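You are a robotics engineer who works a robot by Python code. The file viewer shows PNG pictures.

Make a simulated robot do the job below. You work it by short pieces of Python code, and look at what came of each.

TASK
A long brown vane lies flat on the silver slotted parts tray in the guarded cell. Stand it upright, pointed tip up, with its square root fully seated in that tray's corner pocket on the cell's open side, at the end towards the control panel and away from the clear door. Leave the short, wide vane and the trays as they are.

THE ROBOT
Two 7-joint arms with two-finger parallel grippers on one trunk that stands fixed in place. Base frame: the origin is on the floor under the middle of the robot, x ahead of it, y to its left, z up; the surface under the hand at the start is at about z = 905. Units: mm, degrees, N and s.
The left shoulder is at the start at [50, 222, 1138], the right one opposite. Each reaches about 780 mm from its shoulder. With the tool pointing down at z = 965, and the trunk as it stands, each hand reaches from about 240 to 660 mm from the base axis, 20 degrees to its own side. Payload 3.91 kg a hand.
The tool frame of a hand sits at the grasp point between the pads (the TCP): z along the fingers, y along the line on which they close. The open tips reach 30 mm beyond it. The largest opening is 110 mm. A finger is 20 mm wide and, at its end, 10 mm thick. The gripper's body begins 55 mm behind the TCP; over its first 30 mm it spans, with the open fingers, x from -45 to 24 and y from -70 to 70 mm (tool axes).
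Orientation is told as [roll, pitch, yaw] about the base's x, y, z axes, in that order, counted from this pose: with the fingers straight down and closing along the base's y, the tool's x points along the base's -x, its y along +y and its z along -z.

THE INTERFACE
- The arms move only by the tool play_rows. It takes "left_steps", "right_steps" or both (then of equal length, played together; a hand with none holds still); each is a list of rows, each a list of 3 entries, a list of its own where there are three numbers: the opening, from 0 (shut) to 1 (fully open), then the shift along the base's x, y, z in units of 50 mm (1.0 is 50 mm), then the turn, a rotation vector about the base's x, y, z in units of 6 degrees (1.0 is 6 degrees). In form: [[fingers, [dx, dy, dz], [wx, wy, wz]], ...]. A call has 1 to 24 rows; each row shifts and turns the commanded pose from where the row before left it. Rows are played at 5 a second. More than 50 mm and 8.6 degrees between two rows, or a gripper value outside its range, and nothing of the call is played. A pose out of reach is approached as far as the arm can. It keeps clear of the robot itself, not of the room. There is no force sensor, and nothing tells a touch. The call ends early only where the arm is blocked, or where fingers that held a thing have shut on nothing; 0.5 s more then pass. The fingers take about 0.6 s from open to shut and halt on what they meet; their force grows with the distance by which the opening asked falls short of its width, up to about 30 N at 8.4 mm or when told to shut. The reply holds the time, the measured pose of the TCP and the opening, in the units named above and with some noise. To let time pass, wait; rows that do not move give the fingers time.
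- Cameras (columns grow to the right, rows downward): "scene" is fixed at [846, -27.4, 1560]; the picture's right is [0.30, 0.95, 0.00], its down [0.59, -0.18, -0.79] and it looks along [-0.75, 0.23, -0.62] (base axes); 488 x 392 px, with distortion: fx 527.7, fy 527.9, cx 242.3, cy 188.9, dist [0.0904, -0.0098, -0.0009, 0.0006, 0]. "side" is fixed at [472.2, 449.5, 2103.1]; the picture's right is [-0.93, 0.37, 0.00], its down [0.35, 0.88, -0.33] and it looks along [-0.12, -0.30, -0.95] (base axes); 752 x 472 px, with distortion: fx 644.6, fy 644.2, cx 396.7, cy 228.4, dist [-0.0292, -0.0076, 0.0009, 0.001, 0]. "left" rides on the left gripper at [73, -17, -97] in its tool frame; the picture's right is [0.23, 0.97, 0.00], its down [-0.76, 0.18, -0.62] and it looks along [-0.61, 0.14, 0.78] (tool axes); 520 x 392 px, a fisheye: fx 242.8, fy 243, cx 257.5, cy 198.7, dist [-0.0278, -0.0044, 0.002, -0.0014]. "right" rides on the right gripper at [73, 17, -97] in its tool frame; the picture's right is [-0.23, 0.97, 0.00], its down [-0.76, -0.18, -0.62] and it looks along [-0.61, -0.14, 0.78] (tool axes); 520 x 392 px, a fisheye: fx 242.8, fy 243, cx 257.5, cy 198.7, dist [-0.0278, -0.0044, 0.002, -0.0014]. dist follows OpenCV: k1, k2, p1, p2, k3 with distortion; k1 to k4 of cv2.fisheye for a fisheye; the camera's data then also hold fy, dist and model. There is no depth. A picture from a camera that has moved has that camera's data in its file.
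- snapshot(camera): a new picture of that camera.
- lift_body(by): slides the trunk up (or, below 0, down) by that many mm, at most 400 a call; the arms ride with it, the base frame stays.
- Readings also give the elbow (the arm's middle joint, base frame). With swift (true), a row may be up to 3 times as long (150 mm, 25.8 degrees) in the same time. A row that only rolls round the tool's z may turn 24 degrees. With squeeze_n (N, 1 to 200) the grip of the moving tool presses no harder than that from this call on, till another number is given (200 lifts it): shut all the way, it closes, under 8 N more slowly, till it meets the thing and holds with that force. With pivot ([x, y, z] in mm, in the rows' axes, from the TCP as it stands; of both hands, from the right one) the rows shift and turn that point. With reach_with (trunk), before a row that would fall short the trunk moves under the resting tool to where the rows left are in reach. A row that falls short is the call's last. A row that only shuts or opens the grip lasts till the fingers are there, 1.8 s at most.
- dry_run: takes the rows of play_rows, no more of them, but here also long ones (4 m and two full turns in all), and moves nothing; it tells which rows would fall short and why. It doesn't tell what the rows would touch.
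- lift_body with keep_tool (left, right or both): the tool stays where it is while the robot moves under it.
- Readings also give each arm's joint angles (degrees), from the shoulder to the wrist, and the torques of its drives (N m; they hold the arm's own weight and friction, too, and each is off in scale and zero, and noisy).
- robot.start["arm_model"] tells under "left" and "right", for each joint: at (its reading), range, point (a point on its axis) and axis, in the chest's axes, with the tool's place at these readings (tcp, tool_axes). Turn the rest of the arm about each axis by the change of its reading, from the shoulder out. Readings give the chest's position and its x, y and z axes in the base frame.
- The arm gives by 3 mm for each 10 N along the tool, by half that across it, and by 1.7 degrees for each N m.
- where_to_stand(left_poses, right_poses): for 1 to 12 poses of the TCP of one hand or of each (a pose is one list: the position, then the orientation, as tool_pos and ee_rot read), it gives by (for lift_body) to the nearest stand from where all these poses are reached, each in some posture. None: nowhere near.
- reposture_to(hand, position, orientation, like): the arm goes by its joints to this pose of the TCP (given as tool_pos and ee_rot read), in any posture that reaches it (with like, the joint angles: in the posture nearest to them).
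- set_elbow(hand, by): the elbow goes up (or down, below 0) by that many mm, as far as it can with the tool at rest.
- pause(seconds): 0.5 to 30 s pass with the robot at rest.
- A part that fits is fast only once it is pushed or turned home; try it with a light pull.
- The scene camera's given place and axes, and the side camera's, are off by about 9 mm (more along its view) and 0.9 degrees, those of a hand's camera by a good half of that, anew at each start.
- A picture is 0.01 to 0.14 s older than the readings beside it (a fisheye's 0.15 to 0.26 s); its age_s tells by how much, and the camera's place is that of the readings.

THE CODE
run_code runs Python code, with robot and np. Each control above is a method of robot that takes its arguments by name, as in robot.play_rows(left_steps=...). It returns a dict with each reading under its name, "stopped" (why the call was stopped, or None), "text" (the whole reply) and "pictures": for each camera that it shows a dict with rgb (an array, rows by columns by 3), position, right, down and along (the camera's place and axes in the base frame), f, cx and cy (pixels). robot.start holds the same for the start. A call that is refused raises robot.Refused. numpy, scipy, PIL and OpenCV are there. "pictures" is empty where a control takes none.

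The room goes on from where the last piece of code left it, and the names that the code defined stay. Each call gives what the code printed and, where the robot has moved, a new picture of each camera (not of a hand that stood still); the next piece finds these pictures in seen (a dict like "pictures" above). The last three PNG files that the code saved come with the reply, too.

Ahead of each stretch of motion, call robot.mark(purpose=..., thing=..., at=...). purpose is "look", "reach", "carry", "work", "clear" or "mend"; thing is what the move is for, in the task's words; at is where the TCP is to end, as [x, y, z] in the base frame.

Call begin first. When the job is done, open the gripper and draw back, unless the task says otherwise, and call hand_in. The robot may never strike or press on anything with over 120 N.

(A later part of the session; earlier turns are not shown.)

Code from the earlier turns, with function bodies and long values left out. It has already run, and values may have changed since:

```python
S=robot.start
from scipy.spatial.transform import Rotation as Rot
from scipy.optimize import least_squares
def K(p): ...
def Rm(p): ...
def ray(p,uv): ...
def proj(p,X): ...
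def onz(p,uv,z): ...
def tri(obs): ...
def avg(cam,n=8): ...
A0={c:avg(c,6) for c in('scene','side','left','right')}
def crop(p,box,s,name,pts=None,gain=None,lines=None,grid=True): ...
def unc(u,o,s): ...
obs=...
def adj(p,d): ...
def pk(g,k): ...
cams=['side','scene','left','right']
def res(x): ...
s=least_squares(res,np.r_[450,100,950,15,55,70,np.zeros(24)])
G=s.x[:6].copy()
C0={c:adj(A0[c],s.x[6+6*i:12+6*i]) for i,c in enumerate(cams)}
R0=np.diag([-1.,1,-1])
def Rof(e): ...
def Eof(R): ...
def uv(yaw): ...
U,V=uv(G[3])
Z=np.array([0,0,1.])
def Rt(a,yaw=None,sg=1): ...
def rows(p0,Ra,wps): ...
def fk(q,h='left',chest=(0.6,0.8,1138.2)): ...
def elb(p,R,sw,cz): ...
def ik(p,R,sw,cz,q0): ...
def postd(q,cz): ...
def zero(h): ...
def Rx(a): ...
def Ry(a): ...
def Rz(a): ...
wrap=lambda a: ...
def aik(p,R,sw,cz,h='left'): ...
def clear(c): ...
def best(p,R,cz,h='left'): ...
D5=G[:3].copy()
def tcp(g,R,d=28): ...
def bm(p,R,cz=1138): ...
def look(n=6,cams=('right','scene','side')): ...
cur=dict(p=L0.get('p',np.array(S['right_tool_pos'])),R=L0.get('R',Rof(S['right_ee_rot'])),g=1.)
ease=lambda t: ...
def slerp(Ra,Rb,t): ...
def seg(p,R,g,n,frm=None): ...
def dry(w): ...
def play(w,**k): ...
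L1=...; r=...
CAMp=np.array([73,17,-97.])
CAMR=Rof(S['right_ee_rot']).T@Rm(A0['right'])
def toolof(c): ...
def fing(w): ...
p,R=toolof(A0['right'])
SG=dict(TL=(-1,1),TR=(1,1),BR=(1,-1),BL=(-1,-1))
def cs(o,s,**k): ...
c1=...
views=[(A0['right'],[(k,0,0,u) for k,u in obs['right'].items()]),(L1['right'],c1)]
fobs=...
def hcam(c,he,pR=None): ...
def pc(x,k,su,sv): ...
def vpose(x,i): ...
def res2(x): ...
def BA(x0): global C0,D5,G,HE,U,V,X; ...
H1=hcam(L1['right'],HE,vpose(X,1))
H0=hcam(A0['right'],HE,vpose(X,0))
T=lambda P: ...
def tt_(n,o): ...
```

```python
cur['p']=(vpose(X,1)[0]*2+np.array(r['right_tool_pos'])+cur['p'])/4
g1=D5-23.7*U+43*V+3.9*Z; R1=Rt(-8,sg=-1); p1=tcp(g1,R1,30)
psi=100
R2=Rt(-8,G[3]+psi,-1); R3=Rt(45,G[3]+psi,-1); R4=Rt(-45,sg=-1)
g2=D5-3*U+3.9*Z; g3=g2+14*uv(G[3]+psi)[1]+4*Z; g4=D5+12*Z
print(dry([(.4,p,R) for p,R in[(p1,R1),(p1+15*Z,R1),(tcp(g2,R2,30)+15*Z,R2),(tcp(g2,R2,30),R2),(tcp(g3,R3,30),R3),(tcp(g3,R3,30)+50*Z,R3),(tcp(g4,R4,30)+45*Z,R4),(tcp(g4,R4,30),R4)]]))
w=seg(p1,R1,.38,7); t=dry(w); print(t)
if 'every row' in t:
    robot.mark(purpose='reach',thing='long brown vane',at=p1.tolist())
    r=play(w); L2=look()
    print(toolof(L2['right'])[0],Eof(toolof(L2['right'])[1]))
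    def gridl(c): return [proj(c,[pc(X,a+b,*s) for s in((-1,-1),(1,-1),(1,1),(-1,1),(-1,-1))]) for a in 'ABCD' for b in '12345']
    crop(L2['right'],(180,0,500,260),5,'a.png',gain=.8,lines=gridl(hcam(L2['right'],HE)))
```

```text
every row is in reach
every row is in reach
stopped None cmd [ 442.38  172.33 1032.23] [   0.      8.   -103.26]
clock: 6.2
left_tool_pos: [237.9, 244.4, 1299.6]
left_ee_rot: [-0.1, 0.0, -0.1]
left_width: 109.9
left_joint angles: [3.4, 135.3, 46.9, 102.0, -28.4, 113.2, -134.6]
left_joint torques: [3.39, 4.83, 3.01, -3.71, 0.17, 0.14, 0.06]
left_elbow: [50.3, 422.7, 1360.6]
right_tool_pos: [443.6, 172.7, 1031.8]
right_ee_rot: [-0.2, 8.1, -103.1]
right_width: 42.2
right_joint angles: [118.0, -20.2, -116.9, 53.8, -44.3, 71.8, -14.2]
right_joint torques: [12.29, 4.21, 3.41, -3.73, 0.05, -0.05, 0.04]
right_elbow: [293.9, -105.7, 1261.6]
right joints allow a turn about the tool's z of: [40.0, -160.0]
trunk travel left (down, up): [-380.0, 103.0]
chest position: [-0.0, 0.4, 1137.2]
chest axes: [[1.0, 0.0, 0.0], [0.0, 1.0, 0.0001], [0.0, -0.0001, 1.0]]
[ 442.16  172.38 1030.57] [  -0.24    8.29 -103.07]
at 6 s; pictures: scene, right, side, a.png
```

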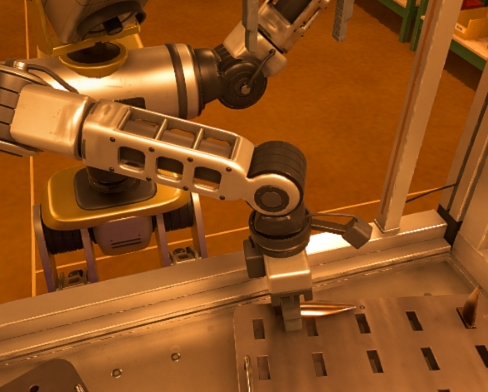

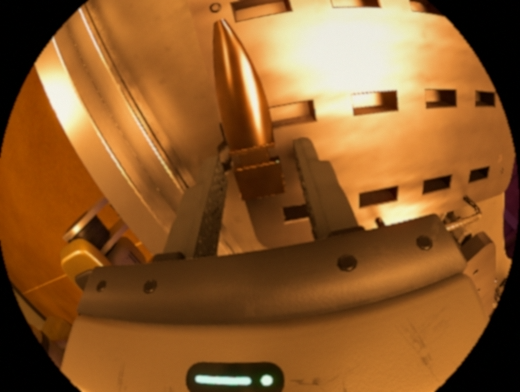

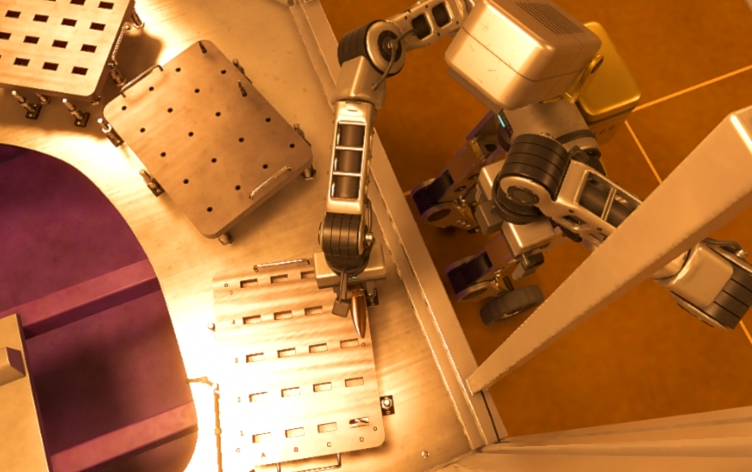

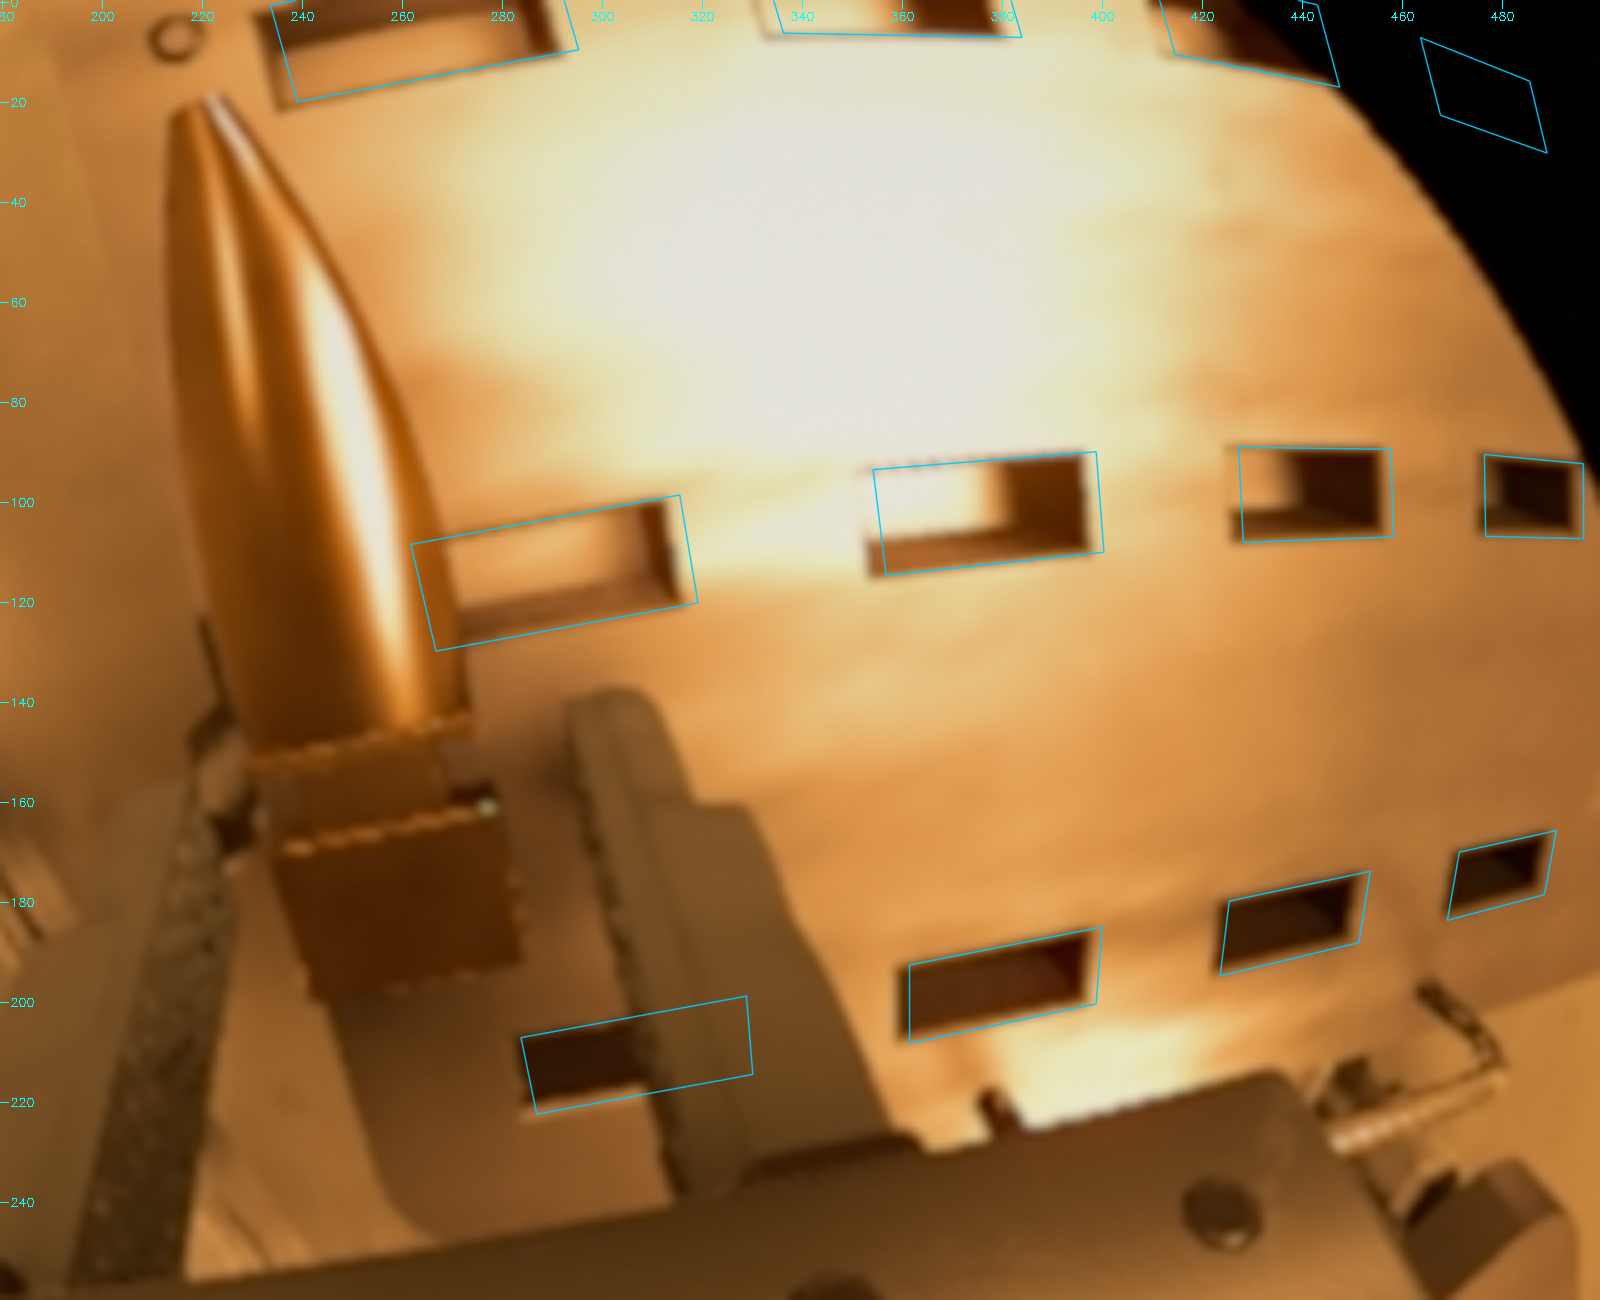

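```python
from scipy.ndimage import map_coordinates, gaussian_filter
def meanpose(r,c):
    a=toolof(c); b=(np.array(r['right_tool_pos']),Rof(r['right_ee_rot']))
    f=fk(r['right_joint angles'],'right',np.array([0,0,1137.6]))
    print('cam',a[0],Eof(a[1]),'read',b[0],Eof(b[1]),'fk',f[0],Eof(f[1]))
    return (a[0]+b[0]+f[0])/3,Rot.from_matrix([a[1],b[1],f[1]]).mean().as_matrix()
def setpose(c,pR): return hcam(c,np.zeros(6),pR)
def edges(c,H,names,rad):
    g=gaussian_filter(c['f32'][...,:2].mean(2),.5); out=[]; ts=np.arange(-rad,rad+.01,.1)
    for k in names:
        for (su,sv,du,dv) in [(t,s,0,s) for s in(-1,1) for t in(-.7,-.35,0,.35,.7)]+[(s,t,s,0) for s in(-1,1) for t in(-.4,0,.4)]:
            a,b,e=proj(H,[pc(X,k,su,sv),pc(X,k,su+.05*abs(dv),sv+.05*abs(du)),pc(X,k,su+.1*du,sv+.1*dv)])
            if not(4<a[0]<g.shape[1]-5 and 4<a[1]<g.shape[0]-5): continue
            n=np.array([-(b-a)[1],(b-a)[0]]); n/=np.linalg.norm(n); n*=np.sign(n@(e-a))
            q=a+ts[:,None]*n; d=np.gradient(map_coordinates(g,q.T[::-1],order=3),ts); i=np.argmax(d)
            if 0<i<len(ts)-1 and d[i]>9: out.append((k,su,sv,q[i],n))
    return out
def locate(c,names,rad=4):
    p0,Ra=toolof(c); d=np.zeros(6); P_=lambda d:(p0+d[:3],Rot.from_rotvec(np.radians(d[3:])).as_matrix()@Ra)
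    for rr in(rad,2,1.5):
        E=edges(c,hcam(c,HE,P_(d)),names,rr); Q=[pc(X,*e[:3]) for e in E]; u=np.array([e[3] for e in E]); n=np.array([e[4] for e in E])
        s=least_squares(lambda d:np.r_[((proj(hcam(c,HE,P_(d)),Q)-u)*n).sum(1)/.4,d[:3]/1.,d[3:]/.2],d,loss='soft_l1'); d=s.x
    print('locate',len(E),d,'rms px',.4*np.sqrt(np.mean(s.fun[:-6]**2))); return P_(d),E
L2['right']=setpose(L2['right'],meanpose(r,L2['right']))
r1={'right_tool_pos':[438.6,168.1,1077.6],'right_ee_rot':[-.1,14.8,-103.1],'right_joint angles':[125.1,-14.5,-115.8,61.1,-39.3,66.7,-14.5]}
L1['right']=setpose(L1['right'],meanpose(r1,L1['right'])); A0['right']=setpose(A0['right'],meanpose(S,A0['right']))
P1,E1=locate(L1['right'],'D3 C3 B3 A3 C4 B4 A4 B5 A5'.split())
P2,E2=locate(L2['right'],'D3 C3 C4 B4 A4 C5 B5 A5'.split())
def asE(o): return [(*e,np.array(n)) for e in o for n in((1.,0),(0,1.))]
c2=cs((180,0),5,D3=dict(BL=(277,110),BR=(564,57),TL=(251,14)),D4=dict(TR=(665,498),BR=(683,605)),D5=dict(TL=(517,1037),BL=(523,1112)))
views=[(A0['right'],asE(views[0][1])),(L1['right'],asE(c1)+E1),(L2['right'],asE(c2)+E2)]
fobs+=[(42.1,10,1,unc((566,702),(180,0),5)),(42.1,-10,-1,unc((238,905),(180,0),5))]
def res2(x):
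    r=[];Q={}
    for i,c in enumerate(cams[:3]):
        d=x[6+6*i:12+6*i]; q=Q[c]=adj(A0[c],d)
        r+=list((proj(q,[pk(x,k) for k in obs[c]])-np.array(list(obs[c].values()))).ravel()/.35)
        f=1 if i<2 else .55
        r+=list(d[:3]/(5.5*f))+list(d[3:]/(.52*f))
    he=x[24:30]; r+=list(he[:3]/3)+list(he[3:]/.3)
    for i,(c,o) in enumerate(views):
        q=hcam(c,he,vpose(x,i)); d=x[34+6*i:40+6*i]; r+=list(d[:3]/.4)+list(d[3:]/.1)
        r+=list(np.clip(((proj(q,[pc(x,*e[:3]) for e in o])-np.array([e[3] for e in o]))*np.array([e[4] for e in o])).sum(1)/.5,-20,20))
    q=hcam(A0['right'],he,(np.zeros(3),np.eye(3)))
    r+=list((proj(q,[[a*x[33]/10,s*(w/2+x[32]),30] for w,a,s,u in fobs])-np.array([e[3] for e in fobs])).ravel()/.8)
    r+=[x[32]/2,(x[33]-10)/.5]
    p,R=vpose(x,1); r+=list((proj(Q['scene'],p+np.array([[-x[33],31,30],[x[33],31,30]])@R.T)-[(287.6,308.6),(303.2,305.5)]).ravel()/np.array([.5,1.5,.5,1.5]))
    r+=list((proj(Q['scene'],np.array([238.3,244.4,1300])+np.array([[x[33],55+x[32],30],[-x[33],55+x[32],30],[-x[33],-55-x[32],30]])@R0)-[(331.7,36),(338,41),(256,52)]).ravel()/.9)
    return np.array(r)
BA(X)
p,R=vpose(X,2); print(p,Eof(R)); print(T(p+np.array([[10,0,30],[-10,0,30]])@R.T))
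H2=hcam(L2['right'],HE,(p,R)); print(T(onz(H2,[unc(u,(180,0),5) for u in((310,1003),(523,962),(270,856),(499,805))],G[2]+10.5)))
```

```text
cam [ 442.16  172.38 1030.57] [  -0.24    8.29 -103.07] read [ 443.6  172.7 1031.8] [  -0.2    8.1 -103.1] fk [ 442.15  172.66 1031.78] [  -0.21    8.19 -103.02]
cam [ 439.35  167.81 1078.74] [   0.08   14.81 -103.03] read [ 438.6  168.1 1077.6] [  -0.1   14.8 -103.1] fk [ 438.04  167.4  1079.25] [  -0.03   14.75 -103.03]
cam [ 341.   -11.7 1281.4] [0. 0. 0.] read [ 341.6  -12.  1281.8] [0. 0. 0.] fk [ 341.45  -12.03 1281.64] [ 0.    0.03 -0.1 ]
locate 134 [ 0.31 -0.22  0.26  0.17 -0.27  0.07] rms px 0.4597236186864945
locate 104 [ 1.33  0.51  0.35 -0.14  0.08 -0.4 ] rms px 0.5274495918584553
grid [455.8  129.31 998.69 -13.16  54.24  66.17] [0.34 0.39 0.87 0.13 0.16 0.19] 
cams [[ 0.6   1.15  6.76  0.05 -0.14 -0.07]
 [-7.15  4.24 -8.21  0.63 -0.64 -0.45]
 [-1.27  1.53 -7.03  0.3  -0.03  0.26]
 [-3.63 -1.38  1.58 -0.23 -0.02  0.34]] [0.45 0.32 0.65 0.09 0.09 0.12] 
pocket,gap,fw [30.76 12.71  1.29  9.4 ] 
poses [[ 0.01  0.03 -0.    0.02 -0.01 -0.02]
 [-0.31 -0.27  0.08  0.04 -0.04  0.21]
 [ 0.34  0.08 -0.01 -0.03  0.05 -0.17]] rms 0.8522491997789085 [ 0.58 -0.26  0.73 -0.54  0.8  -1.41 -0.67  0.45  0.34  0.93  0.04 -1.4  -0.    0.08  0.65 -1.19 -0.94 -2.04 -1.42 -2.29 -0.19 -0.18 -0.32  0.49
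 -0.2   0.1 ]
[ 442.98  172.66 1031.37] [  -0.26    8.15 -103.24]
[[-22.47  53.45   4.4 ]
 [-22.5   33.65   1.56]]
[[-37.54  23.43  10.5 ]
 [-11.16  23.51  10.5 ]
 [-36.88  43.4   10.5 ]
 [-10.09  43.82  10.5 ]]
at 6 s; pictures: none, as the robot has not moved
```

```python
r=play([(0.,cur['p'],cur['R'])]); L3=look(4,('right','scene'))
L3['right']=setpose(L3['right'],meanpose(r,L3['right']))
P3,E3=locate(L3['right'],'D3 C3 C4 B4 A4 C5 B5 A5'.split())
crop(L3['right'],(180,0,340,230),6,'a.png',gain=.8)
def carry(pe,Re,n,h,t0=.1,t1=.85,up=.25,dn=.75):
    out=[]
    for i in range(1,n+1):
        t=i/n; e=ease((t-t0)/(t1-t0)); z=h*(ease(t/up)-ease((t-dn)/(1-dn)))
        e=.5*e+.5*np.clip((t-t0)/(t1-t0),0,1)
        out.append((cur['g'],cur['p']+(pe-cur['p'])*e+z*Z,slerp(cur['R'],Re,e)))
    return out
R2=Rz(100)@cur['R']; p2=tcp(D5-3*U,R2,30); p2[2]=cur['p'][2]+.2
w=carry(p2,R2,22,14); print(dry(w),max(np.linalg.norm(x[2])*6 for x in rows(cur['p'],cur['R'],w)))
```

```text
stopped None cmd [ 442.38  172.33 1032.23] [   0.      8.   -103.26]
clock: 6.8
left_tool_pos: [237.9, 244.4, 1299.7]
left_ee_rot: [-0.1, 0.0, -0.1]
left_width: 109.9
left_joint angles: [3.4, 135.3, 46.9, 101.9, -28.3, 113.2, -134.6]
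left_joint torques: [3.49, 4.43, 2.81, -3.45, 0.11, 0.04, 0.12]
left_elbow: [50.3, 422.7, 1360.6]
right_tool_pos: [442.9, 171.9, 1033.0]
right_ee_rot: [-0.1, 8.1, -103.1]
right_width: 26.2
right_joint angles: [118.0, -20.1, -116.9, 53.7, -44.3, 71.9, -14.3]
right_joint torques: [12.11, 4.33, 3.13, -3.58, 0.2, -0.23, 0.04]
right_elbow: [293.9, -105.7, 1261.6]
right joints allow a turn about the tool's z of: [40.0, -160.0]
trunk travel left (down, up): [-380.0, 103.0]
chest position: [-0.0, 0.4, 1137.3]
chest axes: [[1.0, 0.0, 0.0], [0.0, 1.0, 0.0], [0.0, 0.0, 1.0]]
cam [ 442.87  171.63 1032.06] [  -0.16    8.17 -103.05] read [ 442.9  171.9 1033. ] [  -0.1    8.1 -103.1] fk [ 443.12  171.89 1032.43] [  -0.2     8.2  -103.07]
locate 105 [ 0.98  0.68 -0.86 -0.08  0.13 -0.23] rms px 0.4976700024399495
every row is in reach 7.782889823965375
at 7 s; pictures: scene, right, side, a.png
```

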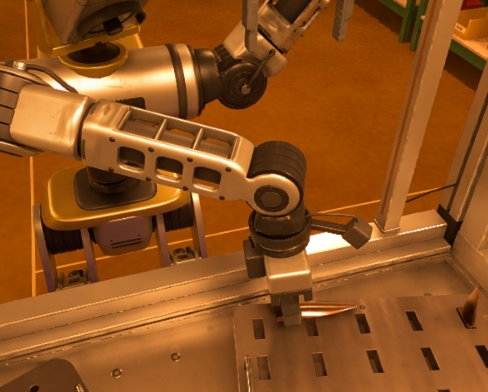

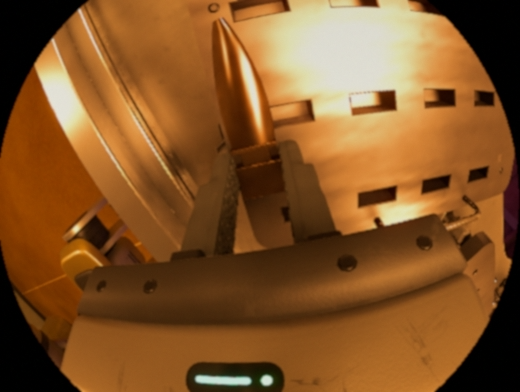

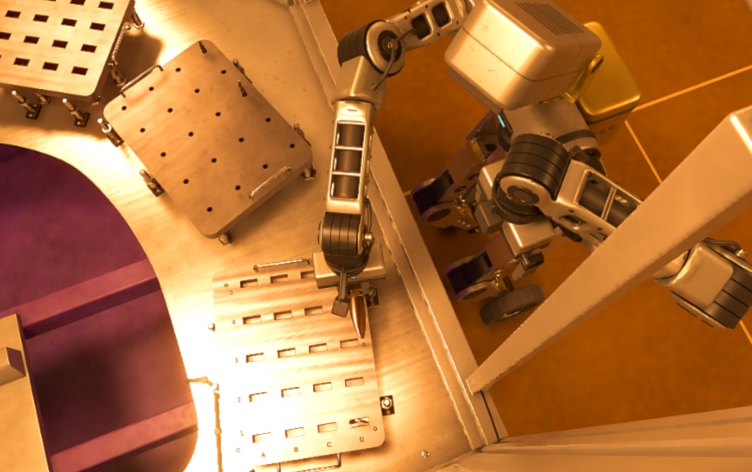

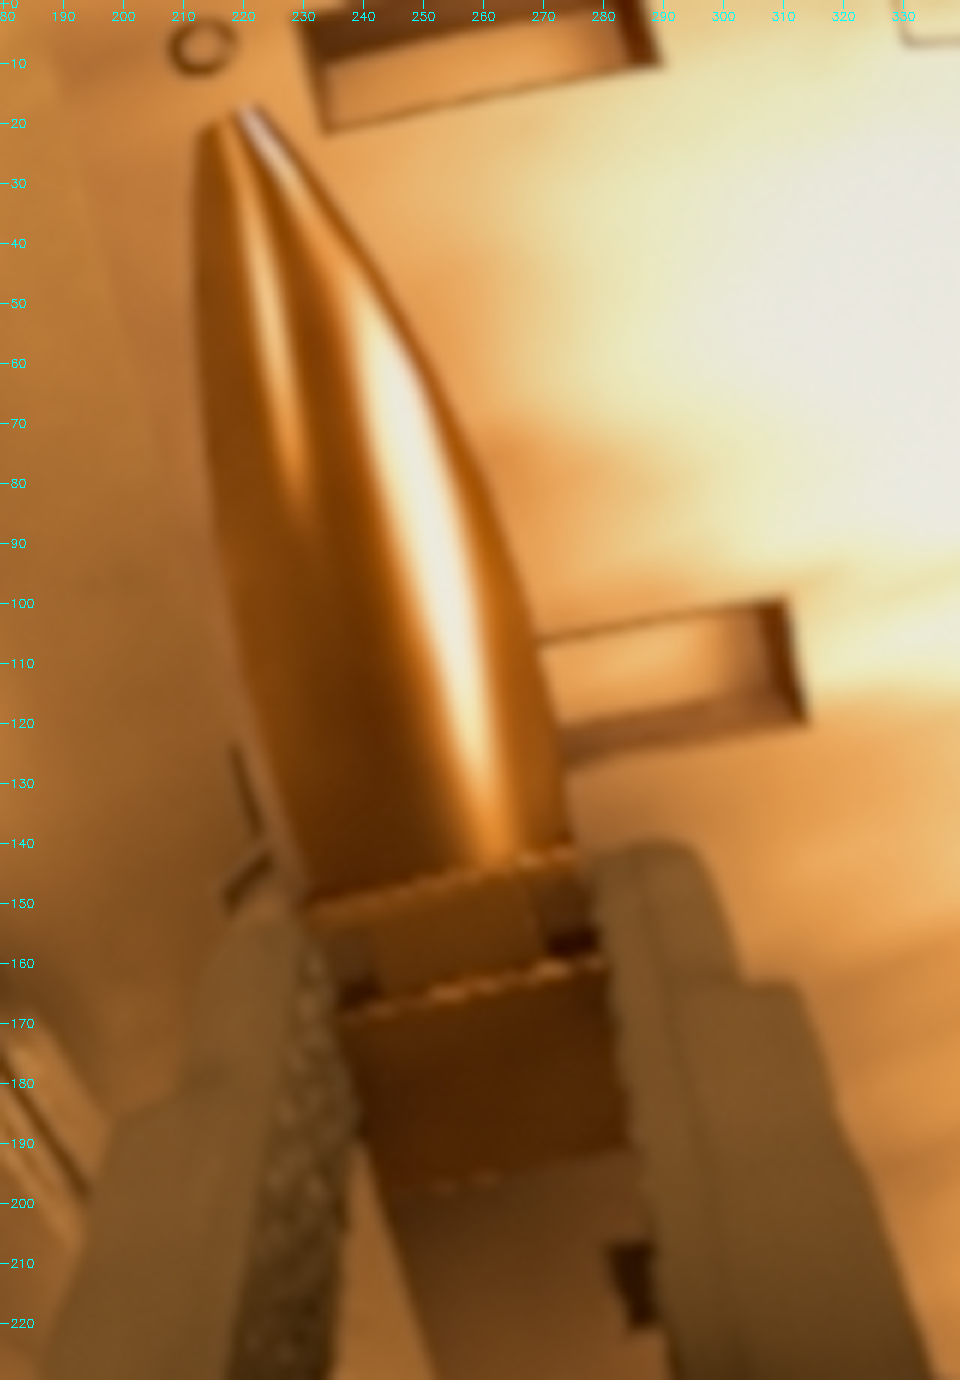

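```python
robot.mark(purpose='carry',thing='long brown vane',at=p2.tolist())
r=play(w); L4=look(4)
L4['right']=setpose(L4['right'],meanpose(r,L4['right']))
crop(L4['right'],(160,0,480,260),5,'a.png',gain=.8,lines=gridl(hcam(L4['right'],HE)))
crop(L4['scene'],(210,250,330,370),8,'b.png',gain=.8)
```

```text
stopped None cmd [ 457.05  129.75 1032.43] [-0.    8.   -3.26]
clock: 11.6
left_tool_pos: [237.7, 244.4, 1299.8]
left_ee_rot: [-0.1, 0.0, -0.1]
left_width: 109.9
left_joint angles: [3.4, 135.3, 46.9, 102.0, -28.4, 113.1, -134.6]
left_joint torques: [3.58, 3.95, 2.68, -3.27, 0.04, -0.07, 0.15]
left_elbow: [50.3, 422.7, 1360.6]
right_tool_pos: [457.0, 128.6, 1032.3]
right_ee_rot: [0.1, 7.9, -3.4]
right_width: 26.2
right_joint angles: [108.1, -19.6, -107.2, 40.4, -54.3, 92.5, -119.5]
right_joint torques: [12.53, 2.92, 3.66, -2.36, 0.21, 0.07, 0.08]
right_elbow: [310.1, -105.0, 1216.4]
right joints allow a turn about the tool's z of: [170.0, -50.0]
trunk travel left (down, up): [-380.0, 103.0]
chest position: [-0.6, -0.5, 1138.3]
chest axes: [[1.0, 0.0, 0.0001], [0.0, 1.0, -0.0001], [-0.0001, 0.0001, 1.0]]
cam [ 456.78  129.71 1033.3 ] [ 0.17  8.03 -3.23] read [ 457.   128.6 1032.3] [ 0.1  7.9 -3.4] fk [ 457.35  129.72 1031.62] [ 0.11  8.03 -3.39]
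at 12 s; pictures: scene, right, side, a.png, b.png
```

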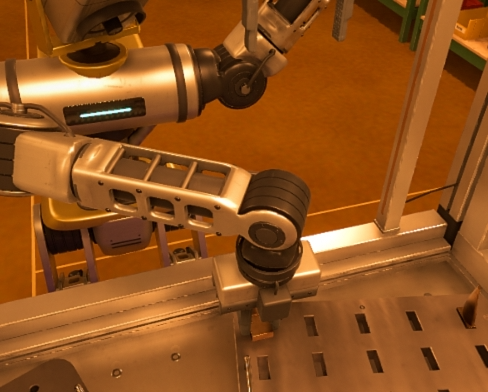

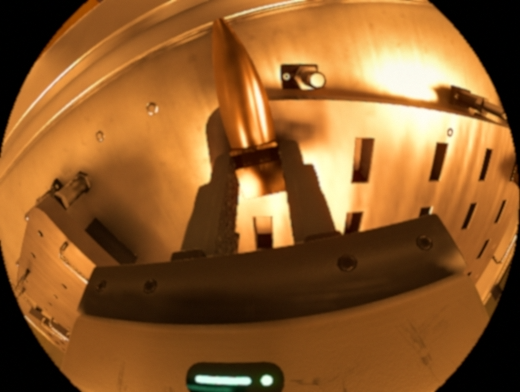

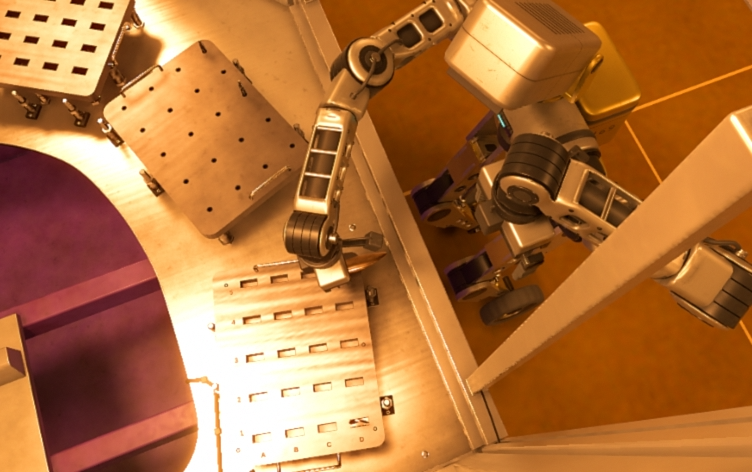

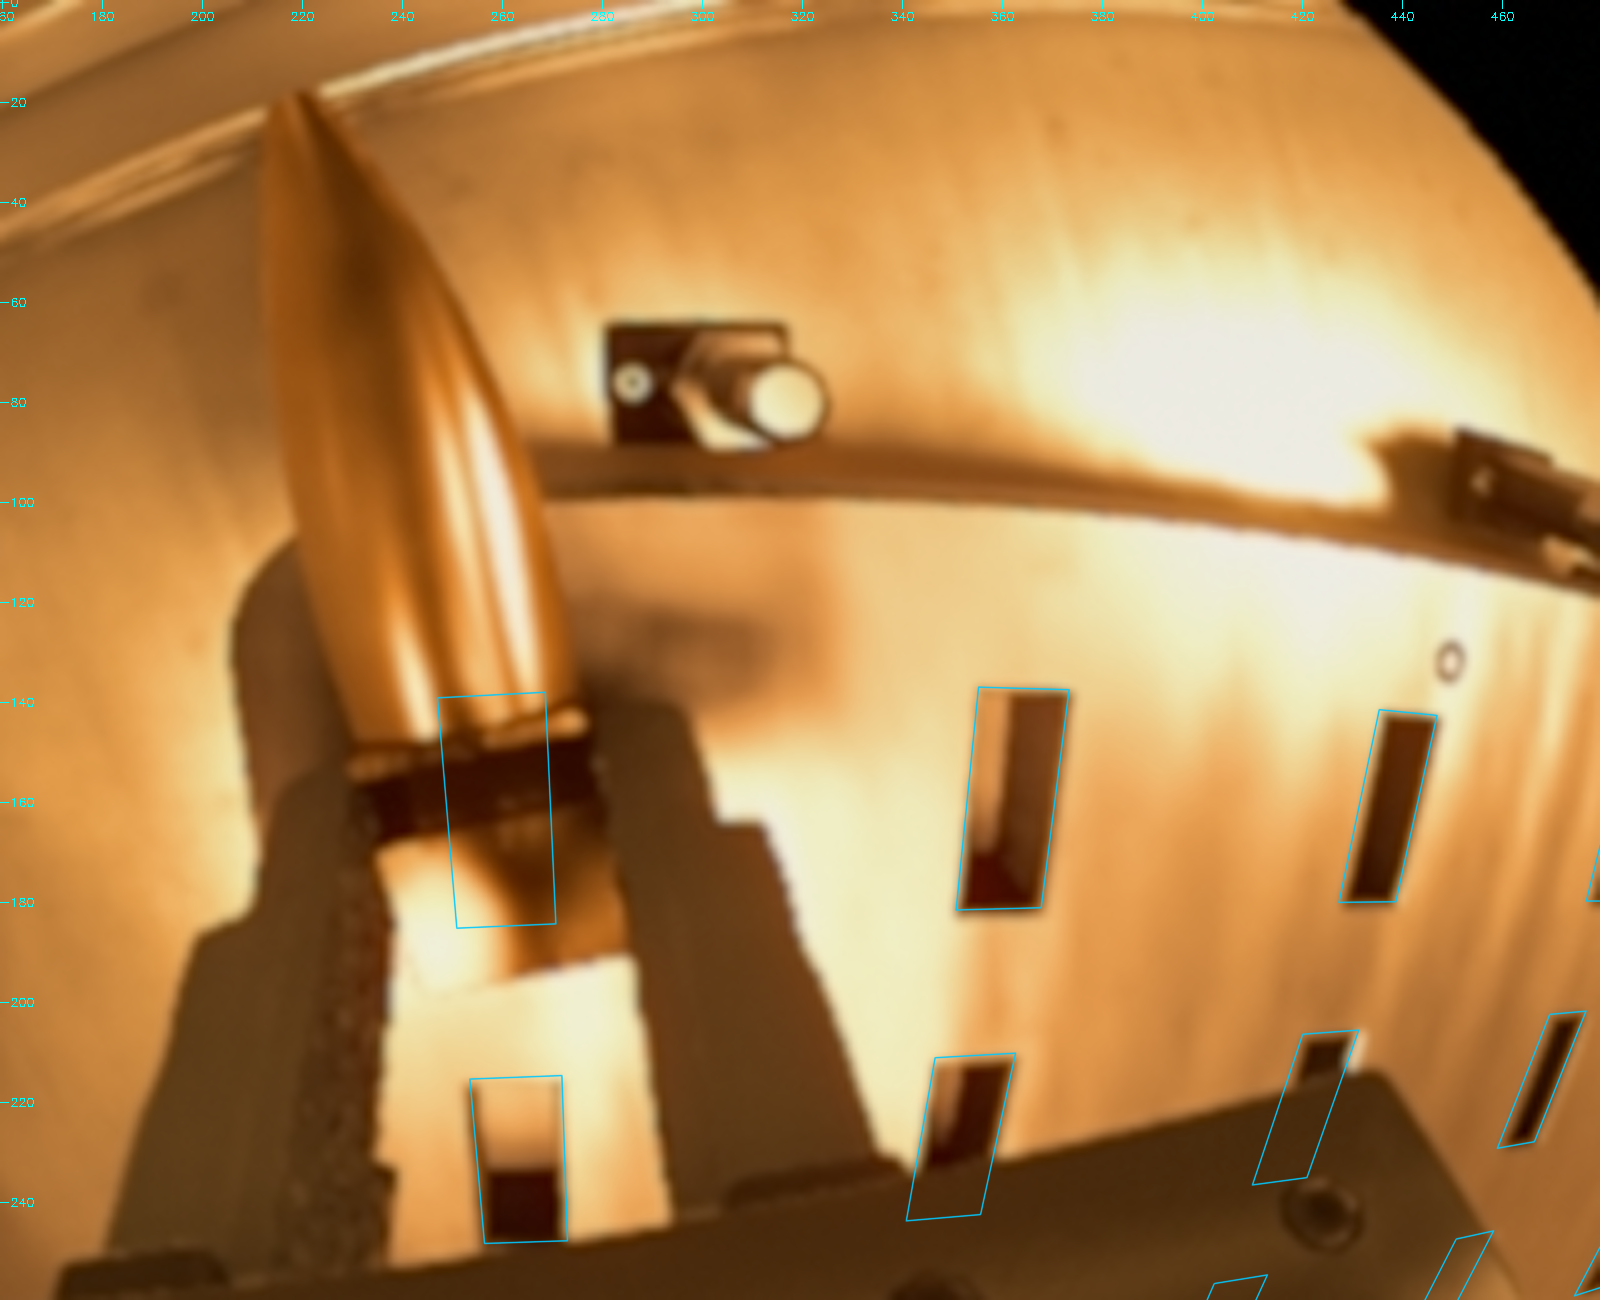

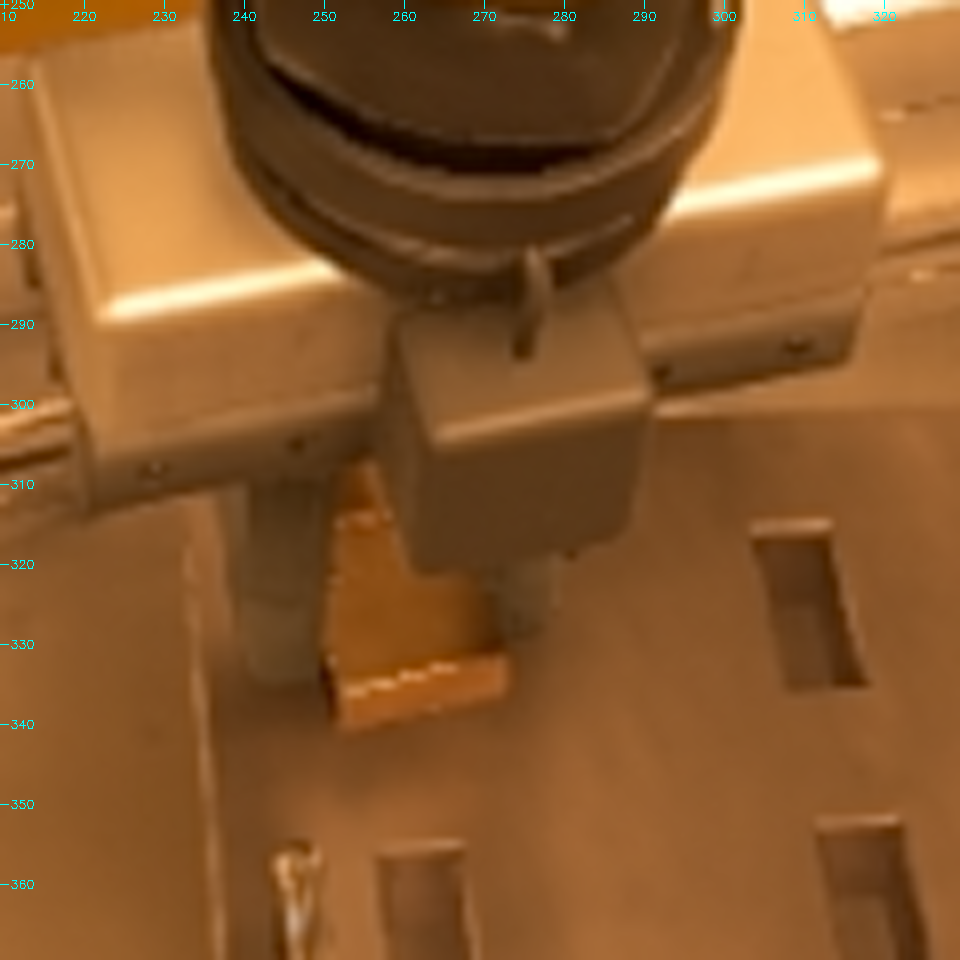

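```python
robot.mark(purpose='clear',thing='long brown vane',at=cur['p'].tolist())
r=play([(.38,cur['p'],cur['R'])]); L5=look(6)
L5['right']=setpose(L5['right'],meanpose(r,L5['right']))
P5,E5=locate(L5['right'],'D4 D3 D2 C2'.split(),3)
c5=cs((160,0),5,C5=dict(BL=(473,1081),TL=(561,1078)))
c5=[('C5',-1,-1,c5[0][3]),('C5',-1,1,c5[1][3]),('C4',-1,-1,unc((938,1063),(160,0),5)),('C4',-1,1,unc((1012,1060),(160,0),5))]
views.append((L5['right'],E5+asE(c5))); BA(X)
H5=hcam(L5['right'],HE,vpose(X,3)); H2=hcam(L2['right'],HE,vpose(X,2))
for d in(16,18,20,22): print(d,T(onz(H5,[(264,233)],G[2]-d))[0,0]-G[4]-X[30]/2, T(onz(H5,[(360.2,155)],G[2]-d))[0,1]-G[5]-X[31]/2,T(onz(H2,[(381,98)],G[2]-d))[0,0]-G[4]-X[30]/2)
crop(L5['right'],(180,0,340,230),6,'a.png',gain=.8)
crop(L5['scene'],(230,300,290,350),16,'b.png',gain=.8)
crop(L5['side'],(330,230,400,290),14,'c.png',gain=.8)
```

```text
stopped None cmd [ 457.05  129.75 1032.43] [-0.    8.   -3.26]
clock: 12.2
left_tool_pos: [237.8, 244.4, 1299.7]
left_ee_rot: [-0.1, 0.0, -0.1]
left_width: 109.9
left_joint angles: [3.4, 135.3, 46.9, 102.1, -28.4, 113.1, -134.6]
left_joint torques: [3.56, 4.2, 2.85, -3.47, 0.11, 0.05, 0.11]
left_elbow: [50.3, 422.7, 1360.6]
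right_tool_pos: [456.9, 128.8, 1032.2]
right_ee_rot: [0.1, 8.0, -3.2]
right_width: 42.3
right_joint angles: [108.1, -19.6, -107.0, 40.5, -54.5, 92.5, -119.5]
right_joint torques: [12.84, 2.08, 2.77, -3.01, 0.19, 0.15, 0.01]
right_elbow: [310.7, -107.2, 1216.4]
right joints allow a turn about the tool's z of: [170.0, -50.0]
trunk travel left (down, up): [-380.0, 103.0]
chest position: [-0.5, -0.6, 1138.4]
chest axes: [[1.0, 0.0, 0.0], [0.0, 1.0, 0.0], [0.0, 0.0, 1.0]]
cam [ 456.74  129.88 1033.26] [ 0.2   8.06 -3.21] read [ 456.9  128.8 1032.2] [ 0.1  8.  -3.2] fk [ 456.97  130.2  1031.94] [ 0.15  7.96 -3.24]
locate 64 [ 0.59 -0.24 -0.94 -0.02 -0.12 -0.07] rms px 0.6381214893468787
grid [455.65 129.34 998.85 -13.13  54.21  66.11] [0.27 0.29 0.73 0.12 0.15 0.18] 
cams [[ 0.47  0.85  6.05  0.05 -0.13 -0.04]
 [-7.19  4.84 -8.66  0.61 -0.6  -0.41]
 [-1.22  1.46 -7.19  0.29 -0.03  0.28]
 [-3.82 -1.46  1.85 -0.24 -0.01  0.35]] [0.37 0.28 0.58 0.07 0.08 0.12] 
pocket,gap,fw [30.67 12.58  1.21  9.38] 
poses [[-0.02  0.08  0.01  0.04 -0.    0.  ]
 [-0.4  -0.23  0.28  0.03 -0.06  0.25]
 [ 0.27  0.15  0.28 -0.03  0.04 -0.13]
 [ 0.19 -0.13 -0.49 -0.05  0.   -0.11]] rms 0.9130271935682028 [ 0.62 -0.3   0.72 -0.53  0.8  -1.4  -0.52  0.38  0.49  0.85  0.05 -1.43  0.14  0.05  0.6  -1.24 -0.83 -2.04 -1.36 -2.29 -0.16 -0.17 -0.3   0.48
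 -0.13  0.09]
16 -2.314617769683256 -1.5374439430462203 -3.598073336777123
18 -0.7074866950980159 -0.6925007505679801 -2.6529634270600617
20 0.8996443794871389 0.15244244191027434 -1.7078535173429295
22 2.5067754540722795 0.9973856343885288 -0.7627436076258824
at 12 s; pictures: scene, right, side, a.png, b.png, c.png
```

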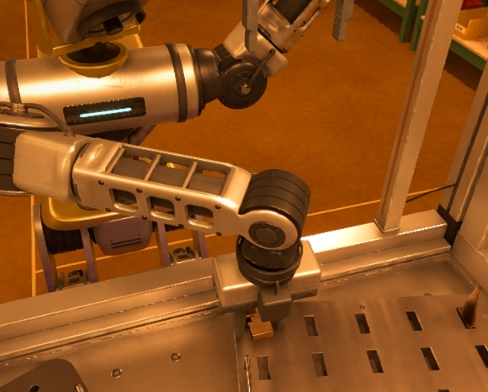

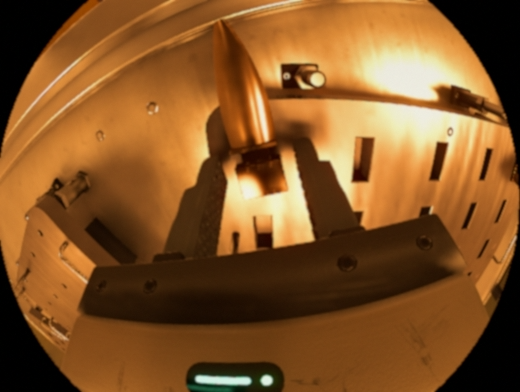

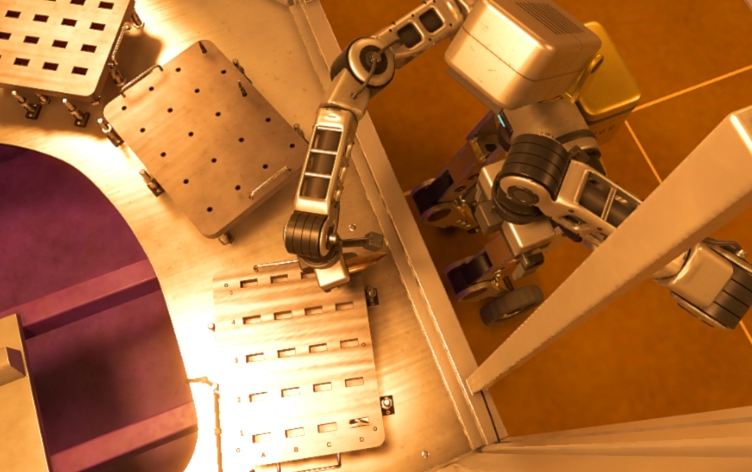

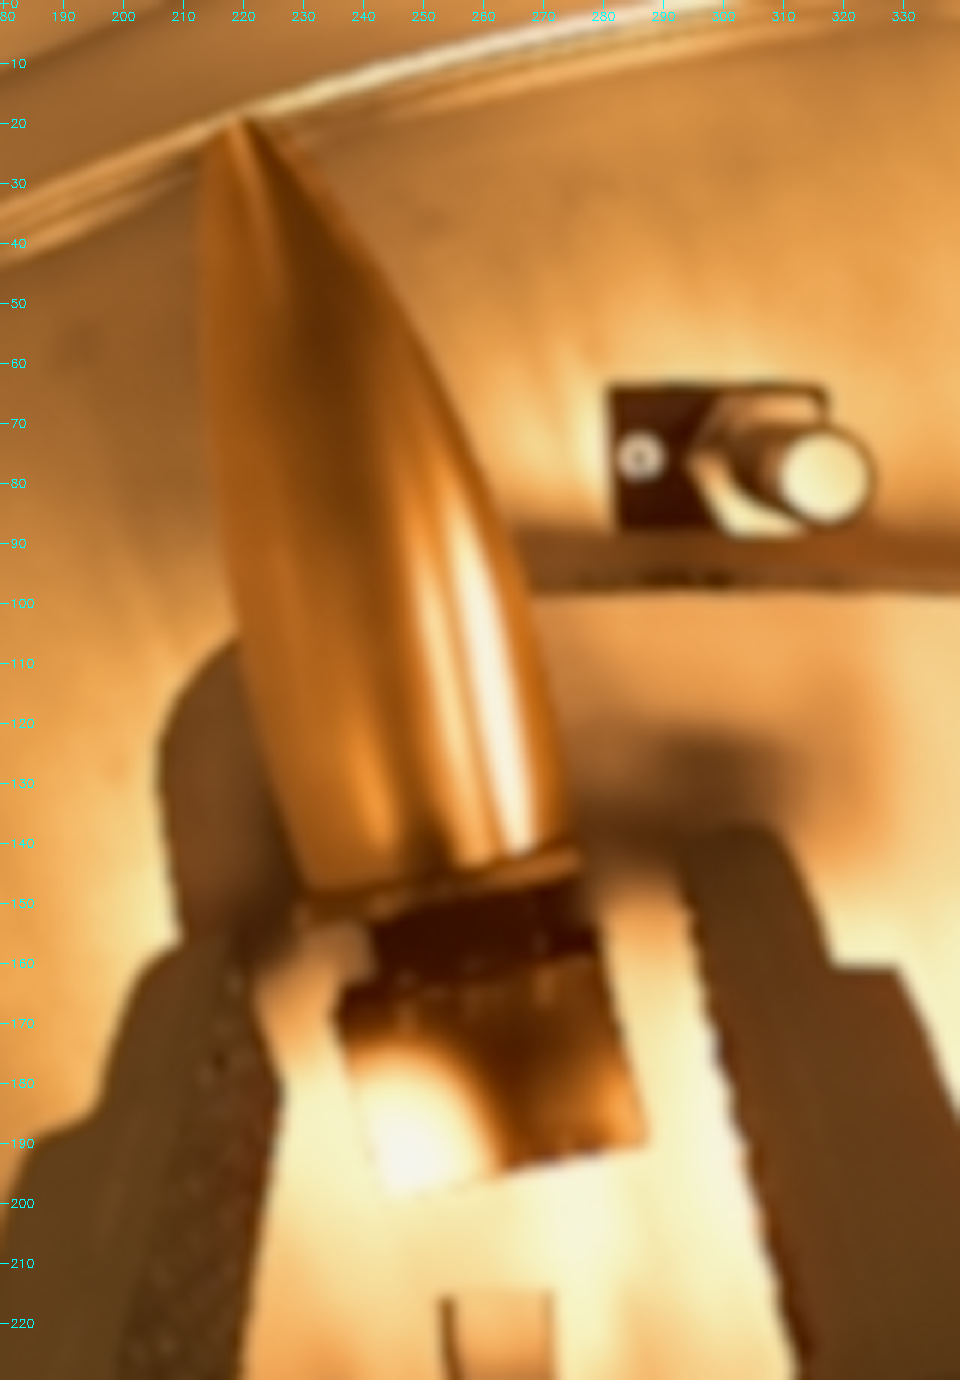

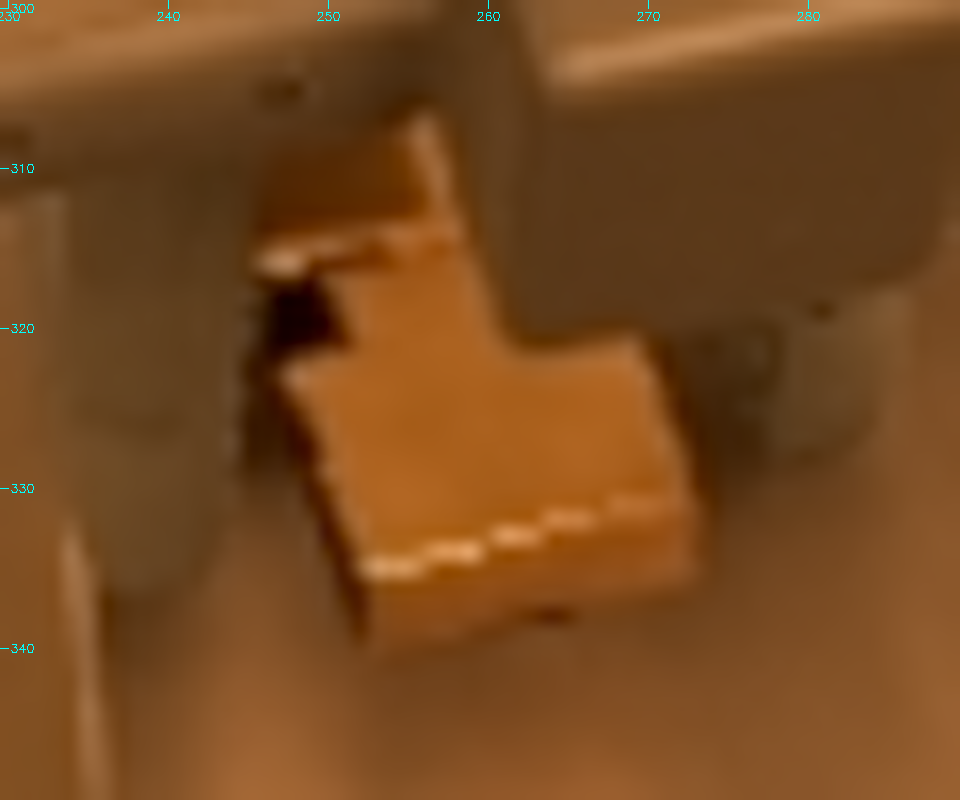

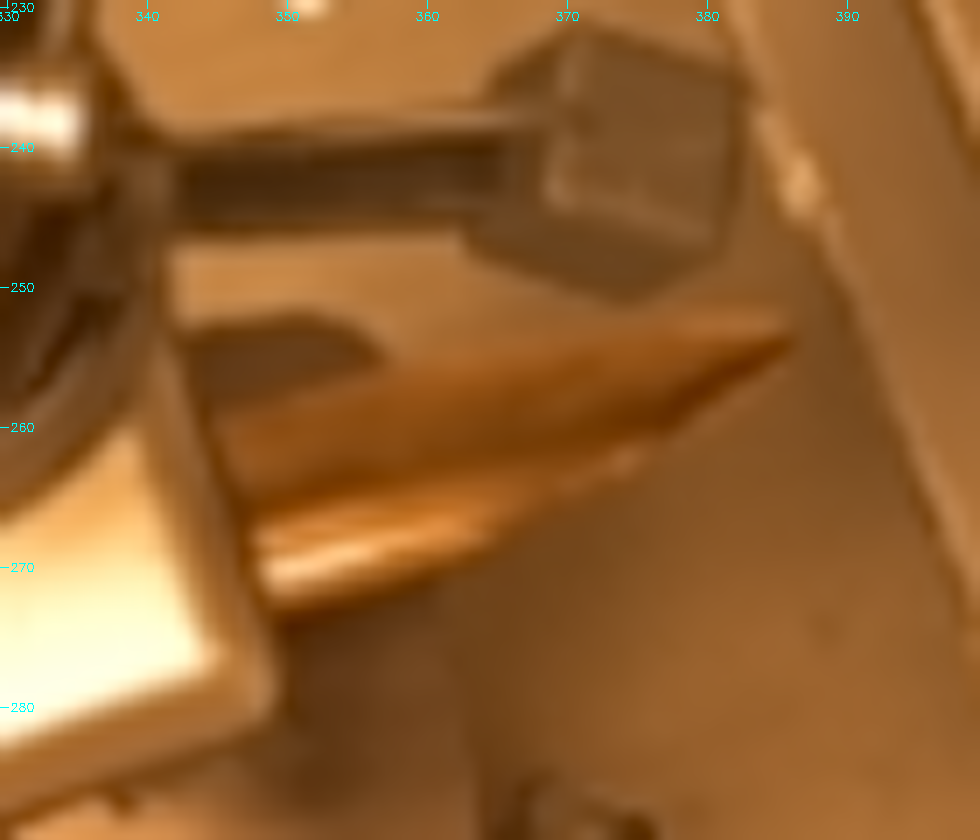

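```python
tip=tt_('tip',[(H5,(218.7,20.5)),(C0['side'],(385.3,253))])
ra=tt_('ra',[(H5,(243.5,199)),(C0['scene'],(252,335.3))]); rb=tt_('rb',[(H5,(287.5,190.3)),(C0['scene'],(273,330.3))])
rc=tt_('rc',[(H5,(235,168.5)),(C0['scene'],(247,322.5))]); pcn=tt_('plat',[(H5,(230.3,150.8)),(C0['scene'],(245.3,316))])
H1=hcam(L1['right'],HE,vpose(X,1))
tt_('tip0',[(C0['scene'],(355.5,306.5)),(C0['side'],(362.3,337.5)),(H1,(239,36.5)),(H2,(218.3,20))])
tt_('ra0',[(C0['scene'],(273.6,298.8)),(H1,(252.8,170.5)),(H2,unc((310,1003),(180,0),5))]);tt_('rb0',[(C0['scene'],(276,314.8)),(H1,(285.2,164)),(H2,unc((523,962),(180,0),5))])
re=(ra+rb)/2-5.3*Z; ax=tip-re; print(re,np.linalg.norm(ax),np.degrees(np.arctan2(-ax[0],ax[1])),np.degrees(np.arcsin(ax[2]/np.linalg.norm(ax))))
yw=np.degrees(np.arctan2(-ax[0],ax[1])); u3,v3=uv(yw)
R3=Rt(45,yw,-1); corner=re+39*v3; corner[2]=G[2]+.6; p3=corner-R3@[10,0,30]
w=[];n=12; t0=cur['p']+30*cur['R'][:,2]; t1=p3+30*R3[:,2]
for i in range(1,n+1):
    e=ease(i/n); R=slerp(cur['R'],R3,e); w.append((.38,t0+(t1-t0)*e+2.5*np.sin(np.pi*e)*Z-30*R[:,2],R))
print([round(min(T(p+np.array([[10,0,30],[-10,0,30]])@R.T)[:,2]),1) for g,p,R in w]); print(dry(w))
```

```text
tip [-85.41 -14.99   8.27] [array([0.2, 0.1]), array([ 0. , -0.1])]
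ra [ 18.03 -10.41  12.08] [array([-0.2, -0. ]), array([0.1, 0. ])]
rb [13.01 15.91 12.67] [array([-0.3, -0. ]), array([ 0.2, -0. ])]
rc [ -1.74 -14.16  10.92] [array([-1.3, -0.1]), array([0.6, 0.1])]
plat [-12.31 -15.58  10.21] [array([-0.9, -0.1]), array([0.4, 0.1])]
tip0 [-23.35 128.47   4.58] [array([-0. , -0.4]), array([-0.3,  0.6]), array([-0.4,  0.6]), array([0.5, 0.6])]
ra0 [-36.91  23.38  10.34] [array([0.3, 0.1]), array([-0.9,  0.6]), array([ 1. , -0.2])]
rb0 [-11.04  23.33  10.37] [array([0.5, 0.3]), array([-0.5,  0.7]), array([0.2, 0.1])]
[ 471.39  128.49 1005.93] 102.4897279776995 86.8460346353767 0.6654291100036774
[np.float64(2.8), np.float64(3.9), np.float64(5.5), np.float64(5.7), np.float64(5.6), np.float64(5.1), np.float64(4.3), np.float64(3.2), np.float64(2.2), np.float64(1.3), np.float64(0.8), np.float64(0.6)]
every row is in reach
at 12 s; pictures: scene, side
```

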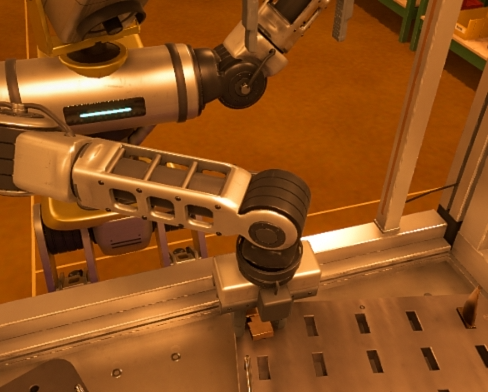

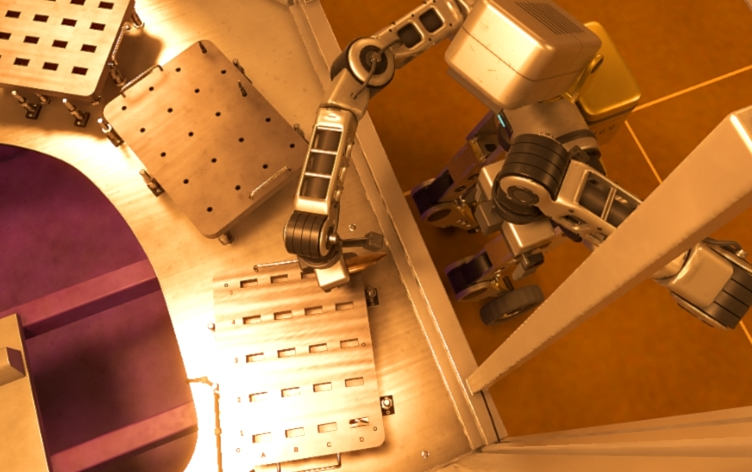

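```python
robot.mark(purpose='reach',thing='long brown vane',at=p3.tolist())
r=play(w); L6=look(6)
L6['right']=setpose(L6['right'],meanpose(r,L6['right']))
crop(L6['right'],(140,60,460,260),5,'a.png',gain=.8,lines=gridl(hcam(L6['right'],HE)))
crop(L6['scene'],(225,280,295,350),14,'b.png',gain=.8)
```

```text
stopped None cmd [ 418.33  131.42 1027.73] [  0.   -45.    -3.15]
clock: 14.9
left_tool_pos: [238.0, 244.4, 1299.5]
left_ee_rot: [-0.1, 0.0, -0.1]
left_width: 109.9
left_joint angles: [3.4, 135.2, 46.9, 102.1, -28.4, 113.1, -134.6]
left_joint torques: [3.76, 4.61, 2.91, -3.73, 0.12, 0.14, 0.07]
left_elbow: [50.3, 422.7, 1360.6]
right_tool_pos: [417.0, 131.4, 1029.2]
right_ee_rot: [0.3, -45.0, -3.5]
right_width: 42.3
right_joint angles: [126.4, -17.2, -112.7, 93.6, -99.0, 72.6, -63.8]
right_joint torques: [9.22, 5.76, 3.56, -3.47, -0.54, 0.38, -0.02]
right_elbow: [279.7, -117.6, 1296.7]
right joints allow a turn about the tool's z of: [260.0, -100.0]
trunk travel left (down, up): [-380.0, 103.0]
chest position: [-0.4, -0.7, 1138.5]
chest axes: [[1.0, 0.0, -0.0001], [0.0, 1.0, 0.0001], [0.0001, -0.0001, 1.0]]
cam [ 417.86  131.05 1027.91] [  0.26 -44.97  -3.39] read [ 417.   131.4 1029.2] [  0.3 -45.   -3.5] fk [ 417.35  131.22 1027.05] [  0.2  -44.95  -3.34]
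at 15 s; pictures: scene, right, side, a.png, b.png
```

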